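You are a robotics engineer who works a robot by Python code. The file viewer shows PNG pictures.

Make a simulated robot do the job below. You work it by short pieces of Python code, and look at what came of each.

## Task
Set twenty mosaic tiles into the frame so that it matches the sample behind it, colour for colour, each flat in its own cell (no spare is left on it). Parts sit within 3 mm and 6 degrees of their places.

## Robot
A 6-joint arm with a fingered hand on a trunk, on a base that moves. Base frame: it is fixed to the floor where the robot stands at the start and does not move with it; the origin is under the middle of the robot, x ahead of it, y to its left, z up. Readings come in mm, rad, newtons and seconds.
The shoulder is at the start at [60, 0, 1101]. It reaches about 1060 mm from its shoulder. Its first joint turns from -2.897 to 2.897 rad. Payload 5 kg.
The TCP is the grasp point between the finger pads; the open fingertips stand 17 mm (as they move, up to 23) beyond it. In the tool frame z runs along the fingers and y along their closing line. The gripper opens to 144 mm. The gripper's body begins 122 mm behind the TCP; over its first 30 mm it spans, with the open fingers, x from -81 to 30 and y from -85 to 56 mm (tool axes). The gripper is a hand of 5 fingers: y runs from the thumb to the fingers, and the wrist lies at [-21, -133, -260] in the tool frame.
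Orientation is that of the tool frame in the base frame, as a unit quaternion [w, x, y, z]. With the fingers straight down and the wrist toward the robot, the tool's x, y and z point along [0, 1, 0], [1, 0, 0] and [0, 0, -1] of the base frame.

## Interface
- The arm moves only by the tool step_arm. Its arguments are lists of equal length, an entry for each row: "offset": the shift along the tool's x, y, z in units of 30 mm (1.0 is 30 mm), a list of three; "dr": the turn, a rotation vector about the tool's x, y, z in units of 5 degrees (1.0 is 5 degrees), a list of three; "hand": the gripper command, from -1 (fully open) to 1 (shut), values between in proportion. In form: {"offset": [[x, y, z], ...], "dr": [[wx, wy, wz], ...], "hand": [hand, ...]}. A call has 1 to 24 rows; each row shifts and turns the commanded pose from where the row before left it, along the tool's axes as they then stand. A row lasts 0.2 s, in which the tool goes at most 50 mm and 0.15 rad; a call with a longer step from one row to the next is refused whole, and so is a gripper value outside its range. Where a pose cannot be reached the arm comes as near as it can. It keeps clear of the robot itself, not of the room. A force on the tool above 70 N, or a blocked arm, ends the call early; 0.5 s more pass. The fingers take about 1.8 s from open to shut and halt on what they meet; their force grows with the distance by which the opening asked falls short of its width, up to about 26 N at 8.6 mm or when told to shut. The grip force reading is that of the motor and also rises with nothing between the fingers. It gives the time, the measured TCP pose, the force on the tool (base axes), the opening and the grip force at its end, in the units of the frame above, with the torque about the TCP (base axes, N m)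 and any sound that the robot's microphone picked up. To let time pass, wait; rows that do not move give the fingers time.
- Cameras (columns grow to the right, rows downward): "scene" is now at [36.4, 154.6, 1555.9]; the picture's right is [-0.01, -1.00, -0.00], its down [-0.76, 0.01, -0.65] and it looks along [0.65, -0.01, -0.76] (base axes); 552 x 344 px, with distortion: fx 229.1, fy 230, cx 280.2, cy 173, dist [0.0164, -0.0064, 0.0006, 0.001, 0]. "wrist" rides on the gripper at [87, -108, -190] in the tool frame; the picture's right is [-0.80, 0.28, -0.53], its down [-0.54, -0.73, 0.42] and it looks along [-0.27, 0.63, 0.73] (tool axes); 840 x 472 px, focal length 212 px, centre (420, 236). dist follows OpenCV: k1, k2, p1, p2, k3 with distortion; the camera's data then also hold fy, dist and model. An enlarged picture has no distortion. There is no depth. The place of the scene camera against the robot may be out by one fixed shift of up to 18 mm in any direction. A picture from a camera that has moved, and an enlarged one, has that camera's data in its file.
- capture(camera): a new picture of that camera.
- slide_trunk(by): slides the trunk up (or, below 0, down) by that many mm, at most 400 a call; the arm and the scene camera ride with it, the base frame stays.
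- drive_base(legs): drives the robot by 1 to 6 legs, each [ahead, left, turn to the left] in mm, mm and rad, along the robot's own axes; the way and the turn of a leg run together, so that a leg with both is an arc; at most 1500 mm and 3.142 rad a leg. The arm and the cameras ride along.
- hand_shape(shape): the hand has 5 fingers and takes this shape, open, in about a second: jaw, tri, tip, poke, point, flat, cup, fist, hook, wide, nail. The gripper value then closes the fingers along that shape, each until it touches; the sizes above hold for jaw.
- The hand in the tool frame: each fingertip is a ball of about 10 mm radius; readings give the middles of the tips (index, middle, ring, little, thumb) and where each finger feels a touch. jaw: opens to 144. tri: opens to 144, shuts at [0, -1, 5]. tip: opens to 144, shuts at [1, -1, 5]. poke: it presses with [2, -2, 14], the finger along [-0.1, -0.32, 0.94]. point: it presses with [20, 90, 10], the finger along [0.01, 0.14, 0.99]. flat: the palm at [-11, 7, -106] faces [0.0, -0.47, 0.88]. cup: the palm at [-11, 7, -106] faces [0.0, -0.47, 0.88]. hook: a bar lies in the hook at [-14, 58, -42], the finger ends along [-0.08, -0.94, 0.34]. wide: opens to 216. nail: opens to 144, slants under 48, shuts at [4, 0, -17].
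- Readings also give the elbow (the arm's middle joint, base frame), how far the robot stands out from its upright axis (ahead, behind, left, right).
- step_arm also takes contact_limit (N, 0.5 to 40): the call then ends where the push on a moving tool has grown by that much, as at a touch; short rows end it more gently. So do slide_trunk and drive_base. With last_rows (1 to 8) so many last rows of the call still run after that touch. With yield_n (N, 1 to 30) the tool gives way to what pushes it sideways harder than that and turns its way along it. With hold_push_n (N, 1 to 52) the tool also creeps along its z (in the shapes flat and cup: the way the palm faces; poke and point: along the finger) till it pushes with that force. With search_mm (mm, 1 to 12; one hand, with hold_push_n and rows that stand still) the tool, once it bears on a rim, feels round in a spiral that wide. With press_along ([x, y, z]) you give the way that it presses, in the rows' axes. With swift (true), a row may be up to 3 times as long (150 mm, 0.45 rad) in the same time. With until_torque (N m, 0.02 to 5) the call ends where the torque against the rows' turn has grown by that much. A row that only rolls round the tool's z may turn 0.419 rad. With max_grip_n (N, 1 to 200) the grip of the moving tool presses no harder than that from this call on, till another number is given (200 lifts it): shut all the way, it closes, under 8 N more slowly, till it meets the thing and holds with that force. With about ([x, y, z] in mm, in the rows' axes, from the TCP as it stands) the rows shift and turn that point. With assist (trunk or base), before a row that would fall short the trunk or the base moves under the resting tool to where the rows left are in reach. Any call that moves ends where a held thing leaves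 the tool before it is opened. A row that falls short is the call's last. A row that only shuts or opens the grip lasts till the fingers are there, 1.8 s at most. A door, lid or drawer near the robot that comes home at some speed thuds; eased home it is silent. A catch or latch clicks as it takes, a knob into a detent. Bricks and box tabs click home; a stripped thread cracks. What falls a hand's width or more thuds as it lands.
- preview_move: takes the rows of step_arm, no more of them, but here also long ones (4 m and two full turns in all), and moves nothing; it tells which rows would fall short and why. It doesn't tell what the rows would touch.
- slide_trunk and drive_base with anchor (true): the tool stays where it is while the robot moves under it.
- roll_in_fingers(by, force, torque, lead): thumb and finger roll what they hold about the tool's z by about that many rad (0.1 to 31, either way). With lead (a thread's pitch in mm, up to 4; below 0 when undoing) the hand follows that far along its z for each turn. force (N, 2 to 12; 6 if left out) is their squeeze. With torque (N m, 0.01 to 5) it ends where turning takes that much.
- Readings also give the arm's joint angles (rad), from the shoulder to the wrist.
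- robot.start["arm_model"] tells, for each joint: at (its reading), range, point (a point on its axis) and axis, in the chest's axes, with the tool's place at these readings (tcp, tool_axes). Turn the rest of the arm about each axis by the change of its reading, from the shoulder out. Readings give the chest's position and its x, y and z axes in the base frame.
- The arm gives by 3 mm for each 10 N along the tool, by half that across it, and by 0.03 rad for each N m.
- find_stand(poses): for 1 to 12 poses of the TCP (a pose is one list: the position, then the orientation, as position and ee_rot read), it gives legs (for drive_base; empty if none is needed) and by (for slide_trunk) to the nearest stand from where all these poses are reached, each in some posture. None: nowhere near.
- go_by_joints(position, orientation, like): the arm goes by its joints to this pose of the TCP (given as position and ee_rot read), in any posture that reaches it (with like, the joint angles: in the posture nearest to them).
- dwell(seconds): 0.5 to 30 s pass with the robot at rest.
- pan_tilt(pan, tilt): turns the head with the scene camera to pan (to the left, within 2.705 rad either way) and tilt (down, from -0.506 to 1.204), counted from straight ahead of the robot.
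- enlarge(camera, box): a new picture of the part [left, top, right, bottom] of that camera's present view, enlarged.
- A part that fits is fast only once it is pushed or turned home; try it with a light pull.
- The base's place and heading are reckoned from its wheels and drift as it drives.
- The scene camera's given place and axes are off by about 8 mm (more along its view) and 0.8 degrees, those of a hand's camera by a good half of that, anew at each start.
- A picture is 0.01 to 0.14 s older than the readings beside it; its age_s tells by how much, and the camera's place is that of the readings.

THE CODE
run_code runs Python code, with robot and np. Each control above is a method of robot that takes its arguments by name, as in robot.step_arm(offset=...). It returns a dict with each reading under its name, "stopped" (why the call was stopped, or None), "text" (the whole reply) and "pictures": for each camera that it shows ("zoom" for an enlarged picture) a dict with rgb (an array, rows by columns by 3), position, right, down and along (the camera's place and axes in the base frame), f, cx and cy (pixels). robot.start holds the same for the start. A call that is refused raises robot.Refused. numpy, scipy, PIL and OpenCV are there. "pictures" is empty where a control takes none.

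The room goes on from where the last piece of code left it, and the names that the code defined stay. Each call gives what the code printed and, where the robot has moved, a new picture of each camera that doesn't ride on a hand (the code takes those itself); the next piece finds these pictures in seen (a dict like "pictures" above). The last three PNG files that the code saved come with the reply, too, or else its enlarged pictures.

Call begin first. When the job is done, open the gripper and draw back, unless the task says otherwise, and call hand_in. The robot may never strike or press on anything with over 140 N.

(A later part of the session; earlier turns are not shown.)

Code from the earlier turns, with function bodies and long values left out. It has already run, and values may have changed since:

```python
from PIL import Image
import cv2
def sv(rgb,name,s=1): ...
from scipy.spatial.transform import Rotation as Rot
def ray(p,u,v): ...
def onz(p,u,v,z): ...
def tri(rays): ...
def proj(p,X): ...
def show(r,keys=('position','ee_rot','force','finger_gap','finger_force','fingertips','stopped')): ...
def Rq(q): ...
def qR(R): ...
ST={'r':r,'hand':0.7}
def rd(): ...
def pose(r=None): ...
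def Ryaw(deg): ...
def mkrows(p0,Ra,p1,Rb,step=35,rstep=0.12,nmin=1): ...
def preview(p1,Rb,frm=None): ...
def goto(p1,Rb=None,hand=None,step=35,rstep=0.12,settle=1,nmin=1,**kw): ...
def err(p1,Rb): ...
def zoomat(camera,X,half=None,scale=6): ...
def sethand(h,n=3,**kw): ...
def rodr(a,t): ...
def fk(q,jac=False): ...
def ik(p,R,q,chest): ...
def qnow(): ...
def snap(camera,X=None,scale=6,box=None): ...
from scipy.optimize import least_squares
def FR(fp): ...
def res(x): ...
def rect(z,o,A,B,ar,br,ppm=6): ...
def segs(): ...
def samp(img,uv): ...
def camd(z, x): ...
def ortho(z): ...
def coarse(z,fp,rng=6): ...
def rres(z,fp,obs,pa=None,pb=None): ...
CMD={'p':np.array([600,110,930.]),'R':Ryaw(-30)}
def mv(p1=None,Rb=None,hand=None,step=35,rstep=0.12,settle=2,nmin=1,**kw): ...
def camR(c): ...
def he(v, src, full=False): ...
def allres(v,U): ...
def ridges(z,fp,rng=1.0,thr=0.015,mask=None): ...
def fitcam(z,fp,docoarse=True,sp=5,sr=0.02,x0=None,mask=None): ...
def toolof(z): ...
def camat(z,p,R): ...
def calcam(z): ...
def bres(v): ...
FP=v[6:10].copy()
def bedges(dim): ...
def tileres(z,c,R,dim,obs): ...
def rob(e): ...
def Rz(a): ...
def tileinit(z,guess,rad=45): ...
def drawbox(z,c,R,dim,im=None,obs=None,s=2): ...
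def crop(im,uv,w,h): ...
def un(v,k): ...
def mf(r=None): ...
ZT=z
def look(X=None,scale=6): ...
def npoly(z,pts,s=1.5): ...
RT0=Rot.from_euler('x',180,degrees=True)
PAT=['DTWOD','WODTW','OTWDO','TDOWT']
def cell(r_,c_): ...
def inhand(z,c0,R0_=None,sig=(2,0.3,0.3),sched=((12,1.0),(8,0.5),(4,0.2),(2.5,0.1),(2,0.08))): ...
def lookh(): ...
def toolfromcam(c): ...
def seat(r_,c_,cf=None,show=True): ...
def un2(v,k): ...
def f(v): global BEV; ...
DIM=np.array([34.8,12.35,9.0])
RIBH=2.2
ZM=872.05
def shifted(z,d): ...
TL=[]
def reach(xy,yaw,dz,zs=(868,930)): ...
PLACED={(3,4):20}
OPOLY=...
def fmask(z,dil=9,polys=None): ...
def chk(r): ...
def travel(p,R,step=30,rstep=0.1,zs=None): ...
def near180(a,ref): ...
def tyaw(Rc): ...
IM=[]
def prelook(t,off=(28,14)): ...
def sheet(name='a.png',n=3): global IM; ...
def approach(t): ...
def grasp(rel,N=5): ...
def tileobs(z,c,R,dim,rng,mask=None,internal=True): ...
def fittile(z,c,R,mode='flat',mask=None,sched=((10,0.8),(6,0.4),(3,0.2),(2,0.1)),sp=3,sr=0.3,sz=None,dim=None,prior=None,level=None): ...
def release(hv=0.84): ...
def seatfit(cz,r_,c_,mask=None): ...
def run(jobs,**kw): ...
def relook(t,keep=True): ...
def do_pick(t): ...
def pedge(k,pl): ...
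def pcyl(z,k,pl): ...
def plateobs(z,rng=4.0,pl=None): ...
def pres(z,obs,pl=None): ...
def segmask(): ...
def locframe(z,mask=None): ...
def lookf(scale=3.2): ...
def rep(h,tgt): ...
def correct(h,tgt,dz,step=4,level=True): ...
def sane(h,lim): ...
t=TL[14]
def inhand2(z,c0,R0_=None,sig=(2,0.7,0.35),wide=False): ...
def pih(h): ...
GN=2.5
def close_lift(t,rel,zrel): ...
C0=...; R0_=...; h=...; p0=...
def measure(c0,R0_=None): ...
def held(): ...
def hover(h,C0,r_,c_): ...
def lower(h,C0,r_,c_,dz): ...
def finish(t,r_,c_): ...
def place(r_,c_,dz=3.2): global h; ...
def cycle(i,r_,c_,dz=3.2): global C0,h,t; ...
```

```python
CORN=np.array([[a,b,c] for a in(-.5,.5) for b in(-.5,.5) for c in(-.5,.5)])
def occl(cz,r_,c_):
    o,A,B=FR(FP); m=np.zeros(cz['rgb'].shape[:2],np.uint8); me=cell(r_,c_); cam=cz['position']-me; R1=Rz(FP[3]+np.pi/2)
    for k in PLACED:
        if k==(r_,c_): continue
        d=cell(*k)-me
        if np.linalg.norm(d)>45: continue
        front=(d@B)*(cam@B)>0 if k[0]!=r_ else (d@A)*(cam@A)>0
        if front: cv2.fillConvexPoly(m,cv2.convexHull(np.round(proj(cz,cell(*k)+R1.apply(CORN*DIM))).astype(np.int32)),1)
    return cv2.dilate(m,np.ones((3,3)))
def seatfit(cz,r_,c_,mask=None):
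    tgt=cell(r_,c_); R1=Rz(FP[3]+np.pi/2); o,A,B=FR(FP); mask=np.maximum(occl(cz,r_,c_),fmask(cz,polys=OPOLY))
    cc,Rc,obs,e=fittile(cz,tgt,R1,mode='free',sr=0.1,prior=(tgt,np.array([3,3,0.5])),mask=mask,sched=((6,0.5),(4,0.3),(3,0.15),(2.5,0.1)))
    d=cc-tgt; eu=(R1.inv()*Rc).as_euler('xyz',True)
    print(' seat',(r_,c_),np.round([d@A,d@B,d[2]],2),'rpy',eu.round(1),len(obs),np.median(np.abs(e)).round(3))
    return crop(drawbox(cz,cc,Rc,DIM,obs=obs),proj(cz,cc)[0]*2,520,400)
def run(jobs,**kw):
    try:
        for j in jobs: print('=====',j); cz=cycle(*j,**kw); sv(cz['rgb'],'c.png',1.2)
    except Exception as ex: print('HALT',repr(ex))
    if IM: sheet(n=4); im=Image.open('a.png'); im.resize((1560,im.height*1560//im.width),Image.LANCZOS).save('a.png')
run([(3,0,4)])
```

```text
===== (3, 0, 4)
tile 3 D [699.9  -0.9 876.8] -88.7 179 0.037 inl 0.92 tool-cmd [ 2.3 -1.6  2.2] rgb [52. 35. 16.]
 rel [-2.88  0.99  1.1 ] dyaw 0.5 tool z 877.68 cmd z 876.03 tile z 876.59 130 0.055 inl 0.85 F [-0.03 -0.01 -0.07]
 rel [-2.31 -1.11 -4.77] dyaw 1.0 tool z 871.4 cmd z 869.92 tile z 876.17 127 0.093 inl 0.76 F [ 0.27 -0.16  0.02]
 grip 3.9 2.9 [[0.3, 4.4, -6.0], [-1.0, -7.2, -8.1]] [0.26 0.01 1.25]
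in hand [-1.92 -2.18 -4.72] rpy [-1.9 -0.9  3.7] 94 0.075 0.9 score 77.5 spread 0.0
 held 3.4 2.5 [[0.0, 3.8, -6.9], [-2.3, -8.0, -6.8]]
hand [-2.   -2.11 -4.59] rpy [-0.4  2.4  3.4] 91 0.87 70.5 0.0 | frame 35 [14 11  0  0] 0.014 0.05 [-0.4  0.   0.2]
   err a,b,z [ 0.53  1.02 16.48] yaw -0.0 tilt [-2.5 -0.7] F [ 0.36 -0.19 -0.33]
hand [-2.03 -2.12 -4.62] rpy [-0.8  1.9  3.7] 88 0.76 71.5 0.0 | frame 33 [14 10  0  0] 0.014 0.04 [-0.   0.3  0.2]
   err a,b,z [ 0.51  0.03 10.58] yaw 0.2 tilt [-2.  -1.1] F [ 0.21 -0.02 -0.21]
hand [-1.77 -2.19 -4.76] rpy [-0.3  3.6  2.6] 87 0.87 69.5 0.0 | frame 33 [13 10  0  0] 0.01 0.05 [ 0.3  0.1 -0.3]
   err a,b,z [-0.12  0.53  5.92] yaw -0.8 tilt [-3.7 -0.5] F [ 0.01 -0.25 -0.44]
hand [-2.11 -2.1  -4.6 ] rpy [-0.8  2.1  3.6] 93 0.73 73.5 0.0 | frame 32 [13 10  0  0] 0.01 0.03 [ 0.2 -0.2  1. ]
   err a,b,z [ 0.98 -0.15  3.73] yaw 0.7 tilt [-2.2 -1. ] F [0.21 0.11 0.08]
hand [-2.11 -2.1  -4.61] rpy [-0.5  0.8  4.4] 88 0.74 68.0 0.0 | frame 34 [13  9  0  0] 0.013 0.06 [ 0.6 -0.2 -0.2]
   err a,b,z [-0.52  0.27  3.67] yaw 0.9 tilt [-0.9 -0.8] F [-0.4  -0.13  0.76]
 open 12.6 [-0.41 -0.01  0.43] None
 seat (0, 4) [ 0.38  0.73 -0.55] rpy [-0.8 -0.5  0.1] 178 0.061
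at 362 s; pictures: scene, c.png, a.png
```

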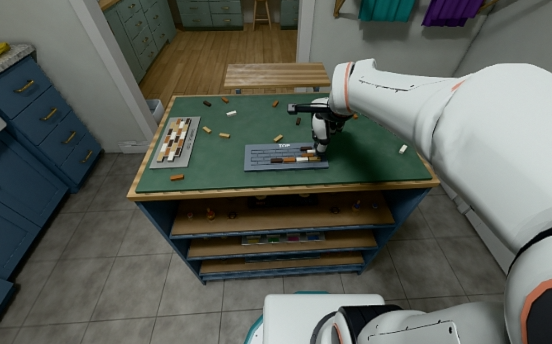

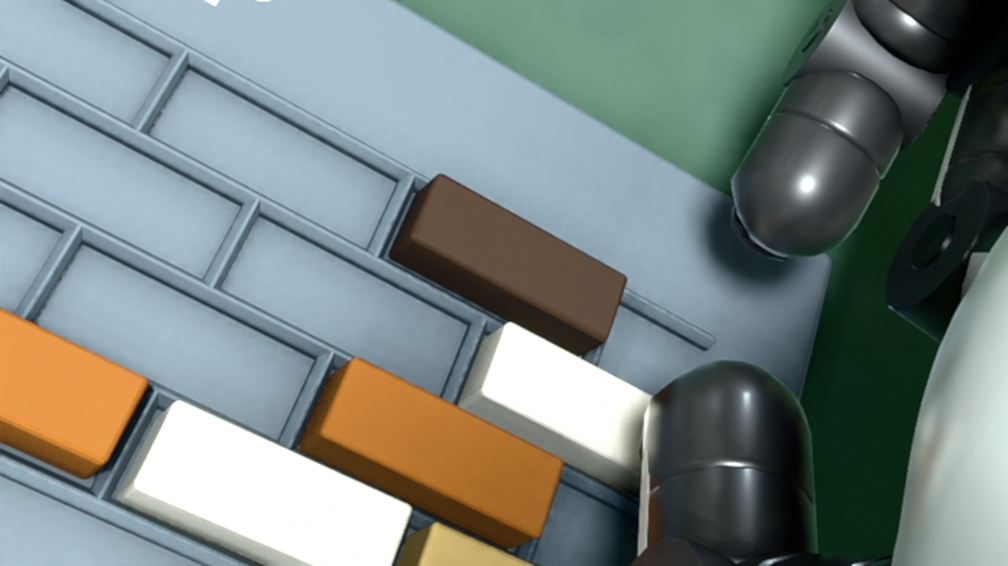

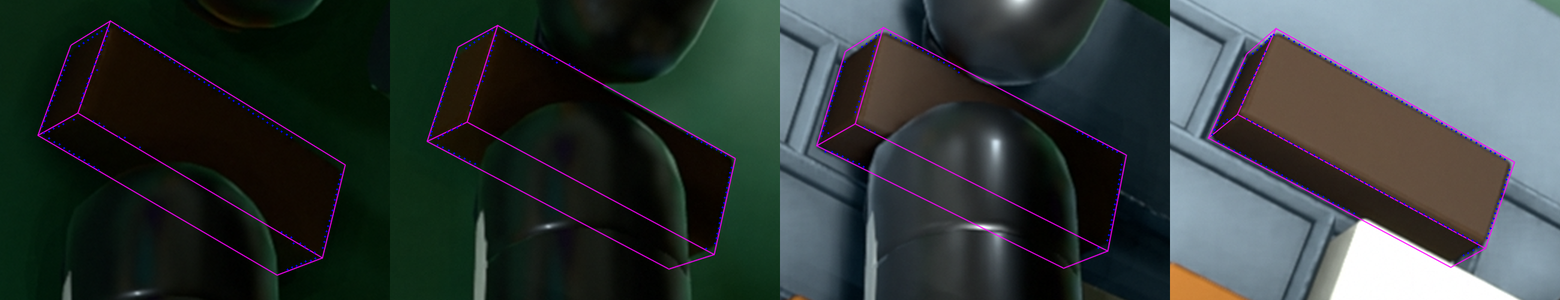

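```python
run([(19,1,3,3.4),(2,2,3,4.2)])
```

```text
===== (19, 1, 3, 3.4)
tile 19 T [634.6 331.7 877.3] -13.6 184 0.051 inl 0.91 tool-cmd [ 0.7 -1.   2.5] rgb [113.  96.  44.]
 rel [-2.7  -0.21  0.87] dyaw 0.6 tool z 877.73 cmd z 875.73 tile z 876.86 124 0.108 inl 0.79 F [ 0.4   0.35 -0.29]
 rel [-2.92  0.08 -3.77] dyaw -0.0 tool z 873.09 cmd z 869.71 tile z 876.86 135 0.1 inl 0.78 F [ 0.41 -0.29  0.51]
 rel [-2.96 -0.75 -5.47] dyaw 0.0 tool z 871.41 cmd z 868.07 tile z 876.89 138 0.108 inl 0.72 F [ 0.49 -0.04  0.1 ]
 grip 5.7 2.9 [[3.0, 6.7, -10.0], [0.0, -5.6, -8.8]] [-0.09 -0.26  0.81]
in hand [-3.23 -0.44 -5.44] rpy [-1.3  5.6  5.9] 107 0.083 0.83 score 88.0 spread 0.0
 held 5.3 2.8 [[-1.2, 6.1, -7.5], [-1.4, -5.7, -6.6]]
hand [-3.31 -0.48 -5.62] rpy [-0.6  8.5  4.8] 102 0.89 80.0 0.0 | frame 37 [16 14  0  0] 0.016 0.05 [-0.2 -0.4  0. ]
   err a,b,z [ 0.92  1.37 16.74] yaw -0.8 tilt [-8.3 -0.6] F [ 0.31 -0.33  0.12]
hand [-3.32 -0.33 -5.42] rpy [-2.1  4.3  7.3] 95 0.8 74.5 0.0 | frame 39 [17 15  3  0] 0.016 0.06 [-0.7  0.1  0.1]
   err a,b,z [-0.57  0.76 10.76] yaw 2.6 tilt [ 1.8 -2.6] F [-0.15 -0.11 -0.31]
hand [-3.38 -0.26 -5.42] rpy [-2.9  4.8  7.3] 97 0.9 81.5 0.0 | frame 39 [17 14  1  0] 0.013 0.04 [-0.6 -0.4  0.3]
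   err a,b,z [ 1.37 -0.08  6.13] yaw -0.1 tilt [ 1.2 -3.4] F [ 0.06  0.19 -0.38]
hand [-3.41 -0.28 -5.4 ] rpy [-3.6  6.   6.4] 105 0.73 81.5 0.0 | frame 36 [17 14  1  0] 0.015 0.05 [-0.5 -1.2  0.7]
   err a,b,z [-0.7  -0.01  3.43] yaw -1.0 tilt [-0. -4.] F [ 0.1  -0.19  1.04]
contact [[-1.8, 8.9, -6.1], None, None, None, [-3.7, -5.8, -6.6]]
 open 11.6 [-0.31  0.1   1.31] [[-3.5, 15.9, -7.0], None, None, None, None]
 seat (1, 3) [-0.09 -0.2  -0.17] rpy [-1.1 -0.1  0.3] 178 0.028
===== (2, 2, 3, 4.2)
tile 2 D [717.5  79.3 875.6] 77.1 162 0.042 inl 0.94 tool-cmd [ 1.8 -0.7  1.1] rgb [90. 70. 54.]
 rel [-3.2  -0.74  2.32] dyaw -0.2 tool z 878.79 cmd z 877.1 tile z 876.45 122 0.045 inl 0.89 F [ 0.15 -0.12 -0.15]
 rel [-1.87 -1.36 -5.3 ] dyaw 1.6 tool z 870.82 cmd z 869.82 tile z 876.1 128 0.086 inl 0.8 F [ 0.01  0.19 -0.29]
 rel [-3.06 -0.25 -4.57] dyaw -0.1 tool z 871.73 cmd z 869.98 tile z 876.28 138 0.092 inl 0.75 F [0.23 0.02 0.42]
 rel [-3.44 -0.55 -4.83] dyaw -0.2 tool z 871.67 cmd z 869.33 tile z 876.47 140 0.08 inl 0.76 F [ 0.06  0.09 -0.09]
 rel [-2.4  -1.25 -6.02] dyaw 0.0 tool z 870.34 cmd z 868.88 tile z 876.33 142 0.08 inl 0.75 F [ 0.26 -0.02  0.08]
 grip 5.5 2.3 [[3.0, 4.4, -11.0], [1.2, -7.6, -10.8]] [-0.06 -0.25  0.66]
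in hand [-2.53 -1.5  -5.9 ] rpy [-4.   3.   5.8] 96 0.08 0.76 score 63.5 spread 0.0
 held 5.2 2.8 [[0.9, 4.2, -8.7], [-2.1, -7.9, -8.1]]
hand [-2.41 -1.83 -5.95] rpy [-3.4  3.3  6.8] 83 0.87 65.5 0.1 | frame 28 [17 16  7  0] 0.018 0.05 [0.6 0.4 0.5]
   err a,b,z [ 0.69  2.54 17.33] yaw 0.9 tilt [-3.  -3.7] F [ 0.51 -0.13 -0.55]
hand [-2.41 -1.79 -5.91] rpy [-3.9  3.7  6.4] 87 0.87 66.5 0.0 | frame 29 [16 16  7  0] 0.023 0.1 [ 0.2 -0.4 -0.5]
   err a,b,z [-0.36  0.04 10.67] yaw -0.3 tilt [-3.6 -4. ] F [-0.06 -0.36  0.05]
hand [-2.47 -2.12 -5.88] rpy [-2.5  3.5  7.8] 96 0.62 52.0 0.0 | frame 26 [18 15  8  0] 0.018 0.1 [0.3 0.6 0.6]
   err a,b,z [ 0.87 -1.25  6.18] yaw 1.5 tilt [-0.7 -2.8] F [ 0.36 -0.24  0.3 ]
hand [-2.42 -2.15 -5.96] rpy [-4.7  4.4  5.3] 95 0.8 65.5 0.0 | frame 26 [17 15  7  0] 0.014 0.05 [0.2 0.4 0.7]
   err a,b,z [-0.1  -0.23  4.46] yaw -2.6 tilt [-2.  -4.8] F [-0.35 -0.14  0.84]
hand [-2.43 -2.55 -5.8 ] rpy [-1.   3.2  9. ] 82 0.65 53.0 0.0 | frame 26 [17 15  7  0] 0.013 0.05 [-0.9  0.4  0.7]
   err a,b,z [0.44 0.24 4.16] yaw 3.8 tilt [-0.7 -1.3] F [-0.29  0.15  1.28]
contact [[-1.3, 5.3, -8.2], None, None, None, [-0.9, -9.6, -8.0]]
HALT RuntimeError('not aligned')
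at 419 s; pictures: scene, c.png, a.png
```

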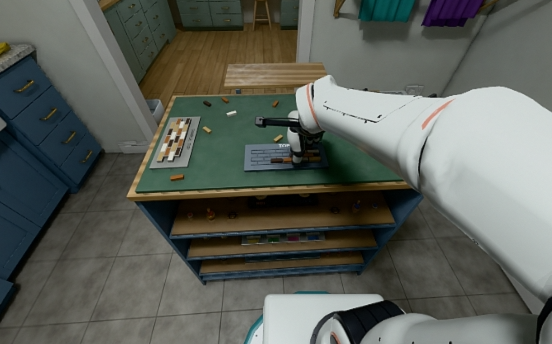

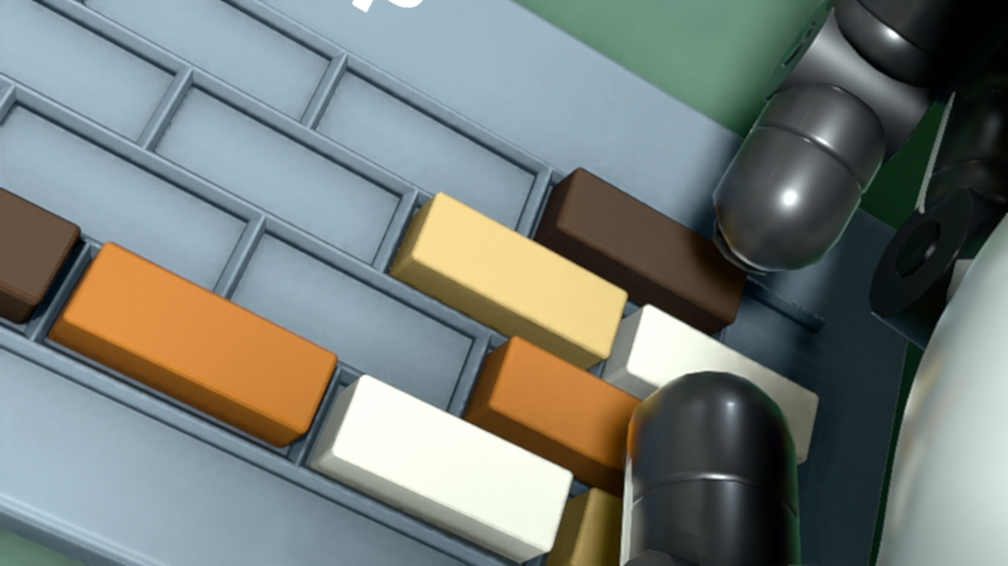

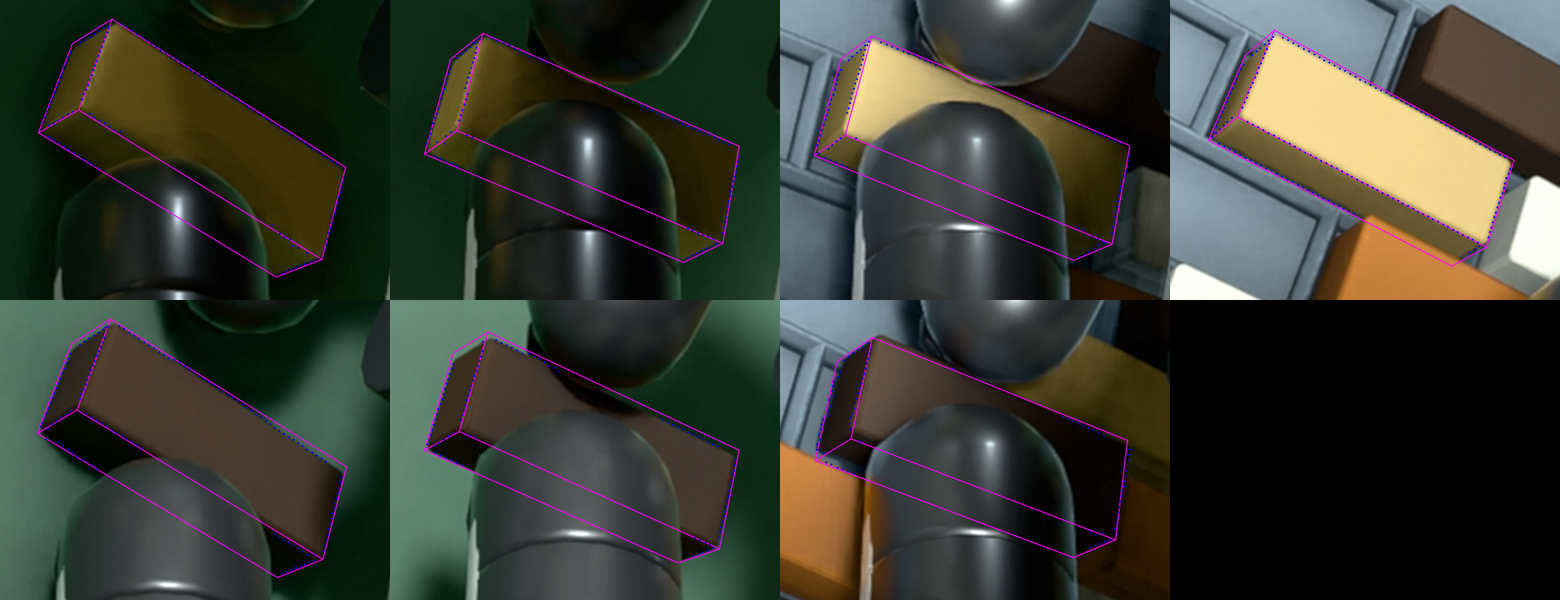

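```python
def gam(im,g=0.5): return (255*(im/255.)**g).astype(np.uint8)
def viewheld(h,r_,c_,name='a.png'):
    cz=camat(h['zh'],h['pt'],h['Rt']); o,A,B=FR(FP); tg=cell(r_,c_); top=h['pt']+h['Rt'].apply(h['c'])+[0,0,4.5]
    cz2=dict(cz); cz2['rgb']=gam(cz['rgb'])
    im=rect(cz2,np.array([tg[0],tg[1],top[2]]),A,B,(-35,35),(-22,22),16).copy()
    cv2.rectangle(im,(int((35-17.4)*16),int((22-6.17)*16)),(int((35+17.4)*16),int((22+6.17)*16)),(0,255,0),1)
    sv(im,name)
viewheld(h,2,3); sv(gam(crop(cv2.resize(h['zh']['rgb'],None,fx=3,fy=3,interpolation=cv2.INTER_CUBIC),(1290,790),1100,760)),'b.png')
```

```text
at 419 s; pictures: a.png, b.png
```

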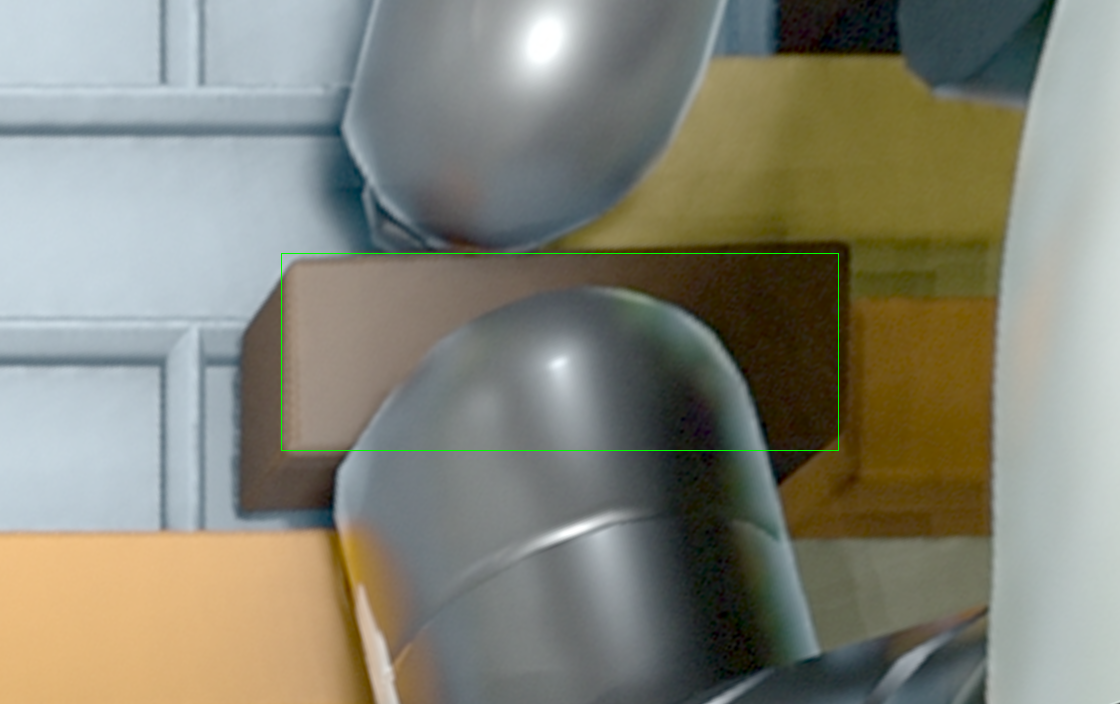

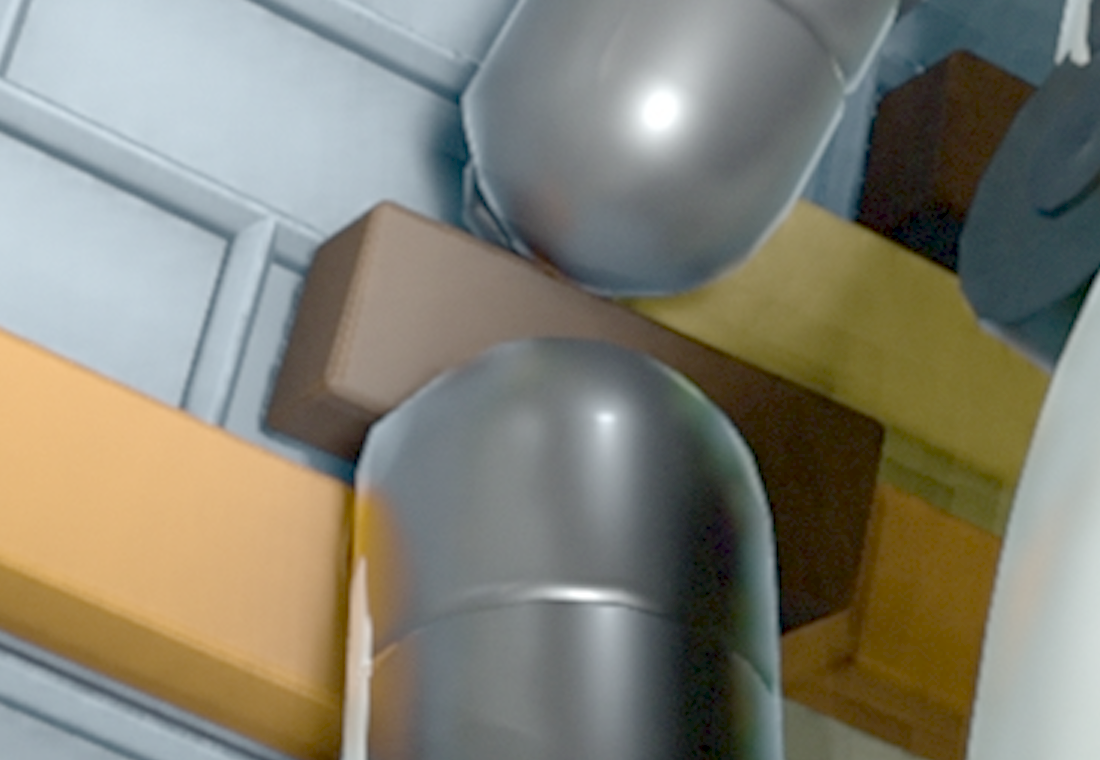

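```python
cz=finish(t,2,3); sv(cz['rgb'],'c.png',1.2); sheet(n=1)
```

```text
open 11.5 [-0.06  0.03  1.17] [[-1.8, 8.2, -6.9], None, None, None, None]
 seat (2, 3) [-0.93  0.12  0.29] rpy [-0.2 -0.1  0.4] 139 0.088
at 423 s; pictures: scene, c.png, a.png
```

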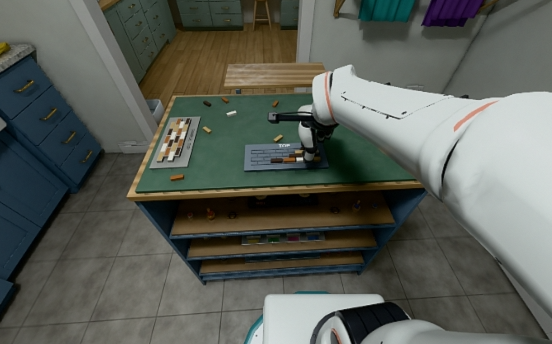

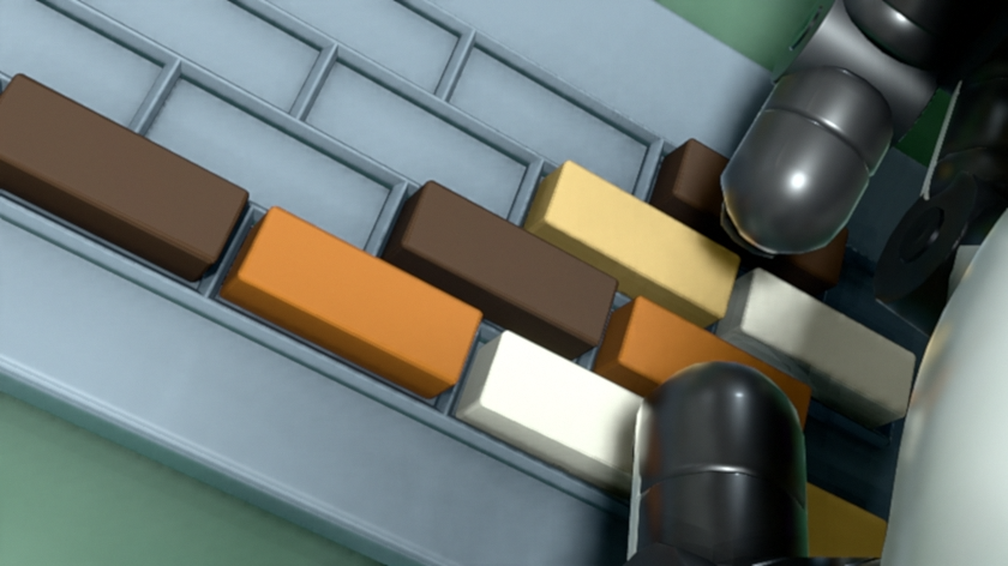

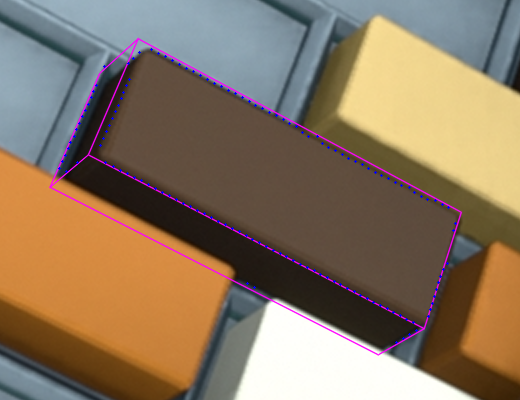

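```python
def views(cells,poses):
    V=[]; o,A,B=FR(FP)
    for (a,b,zz,yw) in poses:
        p=o+a*A+b*B; p[2]=zz; travel(p,Ryaw(yw),zs=min(zz,925),step=25); ST['r']=mv(settle=2)
        zf=snap('wrist',o+A*np.clip(a-110,-40,40),scale=2.6); c,obs,e,x=locframe(zf); pt,Rt=toolfromcam(c)
        print('view',(a,b),len(obs),c['npl'],np.median(np.abs(e)).round(3),round(c['epl'],2),(pt-toolof(zf)[0]).round(1))
        aa=sorted({round(((cell(*k)-o)@A)/57) for k in cells})
        V.append([camat(snap('wrist',o+A*a_*57+[0,0,7],scale=4.5),pt,Rt) for a_ in aa]+[c])
    return V
def handmask(z):
    m=fmask(z,polys=OPOLY+[npoly(ZT,[(860,590),(865,480),(900,370),(960,250),(1060,120),(1200,-10),(1500,-200),(3000,-200),(3000,1500),(700,1500),(520,1000),(470,800)])]); return m
def topfit(V,k):
    tgt=cell(*k); R1=Rz(FP[3]+np.pi/2); o,A,B=FR(FP); cams=[]
    for vs in V:
        best=None
        for c in vs[:-1]:
            uv=proj(c,tgt+R1.apply(CORN*DIM)); mg=min(uv[:,0].min(),840-uv[:,0].max(),uv[:,1].min(),472-uv[:,1].max())
            if best is None or mg>best[0]: best=(mg,c)
        if best[0]>-10: cams.append((best[1],handmask(best[1])))
    top=[i for i,e in enumerate(bedges(DIM)) if e[0][2]>0 and e[1][2]>0]
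    x=np.zeros(6); un=lambda x:(tgt+x[:3],R1*Rot.from_rotvec(x[3:]))
    for rng,fs in((6,0.5),(4,0.3),(3,0.2),(2.5,0.15)):
        O=[]
        for c,m in cams:
            ob=tileobs(c,*un(x),DIM,rng,m); O.append(ob[np.isin(ob[:,0],top)])
        def f(x):
            out=[x[:3]/2,x[3:]/0.15]
            for (c,m),ob in zip(cams,O):
                if len(ob): kk=ob[:,0].astype(int); out.append(rob(tileres(c,*un(x),DIM,ob)/fs)*2/np.sqrt(np.bincount(kk,minlength=12)[kk]+2))
            return np.concatenate(out)
        x=least_squares(f,x,x_scale=[1,1,1,.03,.03,.03]).x
    cc,Rc=un(x); tp=cc+Rc.apply([0,0,4.5])-tgt-[0,0,4.5]
    print(k,PAT[k[0]][k[1]],'a,b,z',np.round([tp@A,tp@B,tp[2]],2),'rpy',np.degrees(x[3:]).round(1),[len(ob) for ob in O])
    return tp,x
def ortho_top(V,name='a.png',ppm=6):
    o,A,B=FR(FP); out=[]
    for vs in V:
        im=rect(vs[-1],o+[0,0,9-RIBH],A,B,(-120,120),(-40,40),ppm).copy()
        for c in vs[:-1]:
            i2=rect(c,o+[0,0,9-RIBH],A,B,(-120,120),(-40,40),ppm); m=cv2.erode((i2.sum(2)>0).astype(np.uint8),np.ones((7,7)))>0; im[m]=i2[m]
        out.append(im)
    sv(np.vstack(out),name)
V=views(PLACED,[(165,-25,935,0),(175,95,935,0),(95,100,935,0)])
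for k in sorted(PLACED): topfit(V,k)
ortho_top(V)
```

```text
view (165, -25) 12 [24 23  0 12] 0.042 0.03 [ 0.8  0.6 -0.3]
view (175, 95) 18 [14  4  0 11] 0.008 0.05 [-0.2  0.8  0.2]
view (95, 100) 34 [21  5  0  8] 0.011 0.06 [ 0.1 -0.5  0.6]
(0, 4) D a,b,z [-0.62  0.8  -0.85] rpy [ 1.2  2.5 -1.5] [73, 66, 56]
(1, 3) T a,b,z [ 0.1  -0.1  -0.21] rpy [-0.4  0.6 -0.3] [84, 80, 61]
(1, 4) W a,b,z [-0.22 -0.39  0.21] rpy [-1.9 -0.2  0.3] [87, 144, 114]
(2, 3) D a,b,z [-0.14  0.38 -0.15] rpy [1.1 1.  0.2] [93, 189, 106]
(2, 4) O a,b,z [-0.   -0.08  0.03] rpy [ 1.1 -0.7  0.3] [94, 165, 129]
(3, 1) D a,b,z [-0.02  0.7  -0.83] rpy [ 0.7  0.3 -0.2] [128]
(3, 2) O a,b,z [-0.14  0.32  0.04] rpy [0.6 0.2 0.1] [117, 97]
(3, 3) W a,b,z [-0.32 -0.18  0.1 ] rpy [-2.3  0.3  0.8] [90, 100, 51]
(3, 4) T a,b,z [0.28 0.05 0.07] rpy [ 0.1 -0.2  1.2] [96, 112, 89]
at 430 s; pictures: scene, a.png
```

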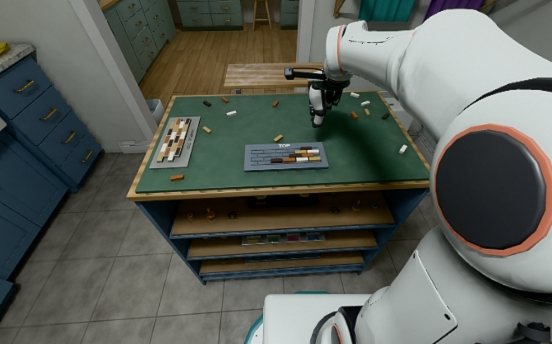

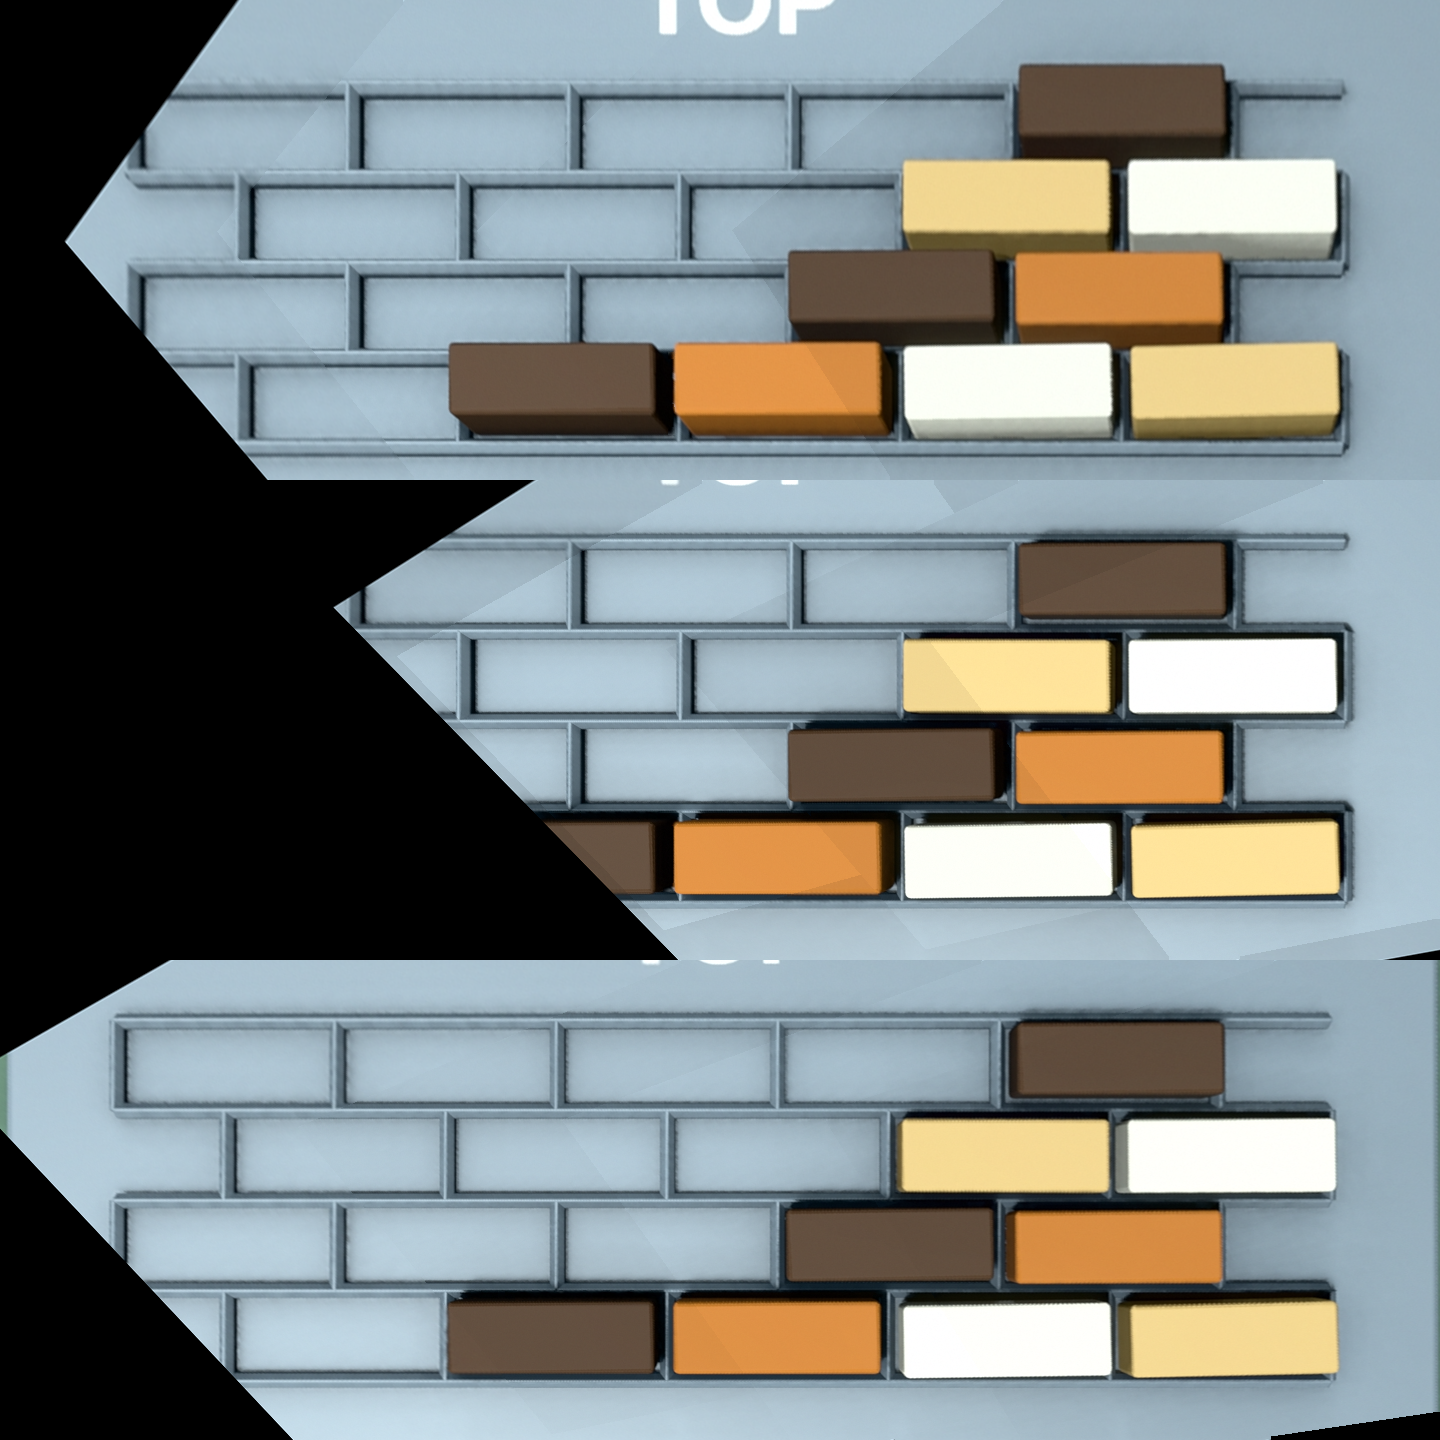

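```python
def run(jobs,**kw):
    try:
        for j in jobs: print('=====',j); cz=cycle(*j,**kw); sv(cz['rgb'],'c.png',1.2)
    except Exception as ex:
        print('HALT',repr(ex))
        if 'aligned' in repr(ex) or 'measure' in repr(ex): viewheld(h,j[1],j[2],'b.png')
    if IM: sheet(n=4); im=Image.open('a.png'); im.resize((1560,im.height*1560//im.width),Image.LANCZOS).save('a.png')
run([(8,0,3,3.6),(1,1,2,3.9)])
```

```text
===== (8, 0, 3, 3.6)
tile 8 O [ 753.7 -131.5  877. ] -77.6 181 0.093 inl 0.7 tool-cmd [ 4.8 -1.1  2.1] rgb [106.  63.   8.]
HALT RuntimeError('prelook doubtful')
at 434 s; pictures: scene, a.png
```

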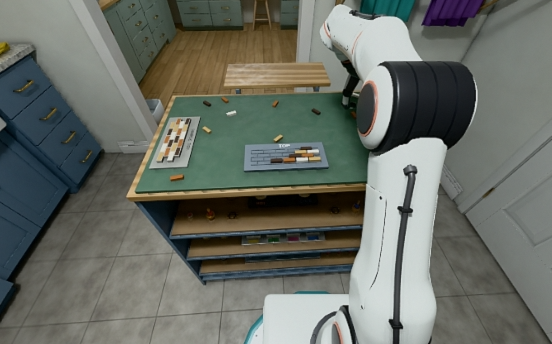

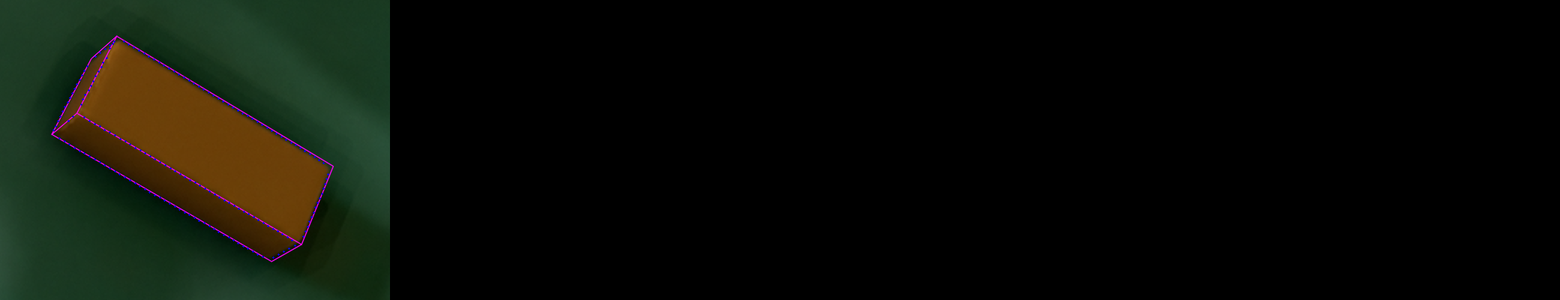

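```python
def prelook(t,off=(28,14)):
    R=Ryaw(t['yaw']); g=np.r_[t['xy'],ZM+4.5]
    p=g-R.apply([off[0],off[1],0]); p[2]=ZM+45
    if ST['hand']!=0.7: sethand(0.7)
    travel(p,R)
    z=snap('wrist',g); c=calcam(z); b=tileinit(c,t['xy'],32)
    c0=np.r_[b[1],ZM+4.5] if b is not None and b[0]<14 else g
    cc,Rc,obs,e=fittile(c,c0,Rz(np.radians(t['yaw']+90)),sched=((16,1.5),(12,1),(8,0.5),(4,0.2),(2.5,0.1)),sz=0.7,mask=fmask(z,polys=OPOLY))
    pt,Rt=toolof(z); t['xy']=cc[:2]; t['yaw']=near180(tyaw(Rc),t['yaw']); d=pt-CMD['p']; CMD['p']=CMD['p']+d*0.7; t['off']=d*0.3; t['Roff']=Rt*CMD['R'].inv()
    print('tile',t['id'],t['col'],cc.round(1),round(t['yaw'],1),len(obs),np.median(np.abs(e)).round(3),'tool-cmd',d.round(1),np.degrees(t['Roff'].as_rotvec()).round(1),'rgb',None if b is None else b[3])
    IM.append(crop(drawbox(c,cc,Rc,DIM,obs=obs),proj(c,cc)[0]*2,520,400))
    return len(obs)>100 and np.mean(np.abs(e)<0.45)>0.85
run([(8,0,3,3.6),(1,1,2,3.9)])
```

```text
===== (8, 0, 3, 3.6)
tile 8 O [ 753.5 -131.2  876.8] -77.6 178 0.074 tool-cmd [ 3.  -1.7  0.1] [ 0.4 -0.1 -0.1] rgb [107.  64.   9.]
 rel [-3.22  0.73  2.5 ] dyaw 0.6 tool z 879.06 cmd z 878.21 tile z 876.56 126 0.094 inl 0.81 F [-0.03 -0.16 -0.38]
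 rel [-2.7  -0.47 -4.63] dyaw 0.3 tool z 872.03 cmd z 870.7 tile z 876.66 139 0.11 inl 0.76 F [-0.1  -0.17 -0.3 ]
 rel [-2.77 -0.15 -5.47] dyaw 0.3 tool z 871.41 cmd z 869.99 tile z 876.88 142 0.117 inl 0.75 F [ 0.41 -0.23 -0.17]
 grip 4.2 2.2 [[0.9, 3.8, -8.3], [-1.4, -7.6, -8.4]] [0.19 0.   1.54]
in hand [-2.45 -2.16 -5.15] rpy [2.4 6.  4.7] 101 0.087 0.85 score 82.5 spread 0.0
 held 4.1 2.7 [[-0.8, 3.8, -7.5], [-1.8, -8.6, -6.6]]
hand [-2.97 -1.96 -5.19] rpy [2.5 9.7 9.3] 103 0.84 83.0 0.0 | frame 35 [14 12  4  0] 0.016 0.04 [-0.  -0.3  0.8]
   err a,b,z [ 0.02  0.58 17.78] yaw 4.5 tilt [-9.4  1.5] F [ 0.05 -0.29 -0.56]
hand [-2.19 -2.19 -5.02] rpy [-1.1  9.7  2.4] 99 0.85 77.0 0.0 | frame 34 [16 11  5  0] 0.013 0.06 [ 0.9 -0.3  0.6]
   err a,b,z [-0.49 -0.14 10.68] yaw -6.7 tilt [-2.9 -0.1] F [ 0.33 -0.22 -0.2 ]
hand [-2.31 -2.14 -5.08] rpy [-2.2  7.   4. ] 92 0.86 71.5 0.0 | frame 35 [15 12  6  0] 0.013 0.05 [-0.2 -0.2  0.2]
   err a,b,z [0.48 0.84 5.68] yaw 1.7 tilt [-0.2 -2.2] F [ 0.03 -0.22 -0.2 ]
hand [-2.93 -2.02 -5.13] rpy [-2.4  6.6  8.3] 94 0.77 75.0 0.0 | frame 34 [15 11  5  0] 0.019 0.05 [-0.3  0.2  1.1]
   err a,b,z [ 1.   -0.43  3.77] yaw 4.4 tilt [ 0.3 -2.4] F [ 0.15 -0.05  0.68]
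hand [-3.03 -2.07 -5.18] rpy [-2.3  6.2  9.2] 88 0.91 74.5 0.0 | frame 35 [15 10  5  0] 0.019 0.07 [ 0.1 -0.4  0.4]
   err a,b,z [0.05 0.27 3.58] yaw 0.9 tilt [ 0.7 -2.5] F [-0.13 -0.17 -0.13]
 open 11.4 [0.16 0.16 0.02] None
 seat (0, 3) [ 0.46  0.53 -0.23] rpy [-0.2  0.3 -0.3] 174 0.05
===== (1, 1, 2, 3.9)
tile 1 D [778.    8.  876.5] -48.4 176 0.035 tool-cmd [ 1.9 -0.5  2.6] [0.5 0.1 0.3] rgb [32. 18.  4.]
 rel [-2.76 -0.04  1.11] dyaw 0.2 tool z 877.67 cmd z 877.48 tile z 876.55 125 0.029 inl 0.93 F [ 0.18 -0.12 -0.12]
 rel [-3.42 -0.47 -4.75] dyaw 1.2 tool z 871.62 cmd z 871.36 tile z 876.36 128 0.074 inl 0.8 F [ 0.19 -0.32 -0.23]
 rel [-3.36 -0.32 -5.  ] dyaw -0.2 tool z 871.76 cmd z 870.88 tile z 876.76 139 0.119 inl 0.76 F [ 0.03 -0.14 -0.24]
 grip 5.5 2.8 [[0.3, 5.3, -8.0], [-1.1, -6.1, -7.7]] [0.38 0.09 1.45]
in hand [-2.94 -1.13 -4.9 ] rpy [-1.1  0.7  0.6] 90 0.057 0.92 score 76.5 spread 0.0
 held 5.4 2.5 [[-0.1, 4.6, -8.1], [-2.1, -7.9, -7.2]]
hand [-3.01 -1.08 -4.84] rpy [-0.2  5.6  0.1] 93 0.84 71.5 0.0 | frame 28 [15 14 11  0] 0.017 0.05 [-0.6 -0.9 -0.1]
   err a,b,z [-0.15 -0.75 15.95] yaw -0.4 tilt [-5.2 -0.4] F [ 0.48  0.39 -0.15]
hand [-3.1  -1.06 -4.84] rpy [-1.8  4.3  1.2] 95 0.73 76.5 0.6 | frame 26 [15 13 12  0] 0.019 0.06 [-0.1 -0.6  0.4]
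   err a,b,z [ 0.25  0.4  10.95] yaw 1.1 tilt [-0.2 -2.3] F [ 0.67  0.37 -0.45]
hand [-3.1  -1.   -4.77] rpy [-1.5  5.6  0.3] 92 0.89 69.5 0.1 | frame 25 [16 13 12  0] 0.018 0.07 [-0.3 -0.2  0.2]
   err a,b,z [-0.43 -0.13  5.19] yaw -0.6 tilt [-1.6 -1.8] F [-0.11  0.38 -0.06]
hand [-3.12 -0.98 -4.75] rpy [-1.3  5.7  0.2] 87 0.89 70.0 0.1 | frame 26 [15 13 12  0] 0.016 0.06 [-0.6  0.  -0.1]
   err a,b,z [0.1  0.31 3.72] yaw -0.2 tilt [-1.8 -1.6] F [-0.02 -0.27 -0.55]
 open 11.2 [ 0.15 -0.17 -0.26] None
 seat (1, 2) [ 0.4  -0.07 -0.2 ] rpy [ 1.2  0.4 -0.4] 170 0.022
at 489 s; pictures: scene, c.png, a.png
```

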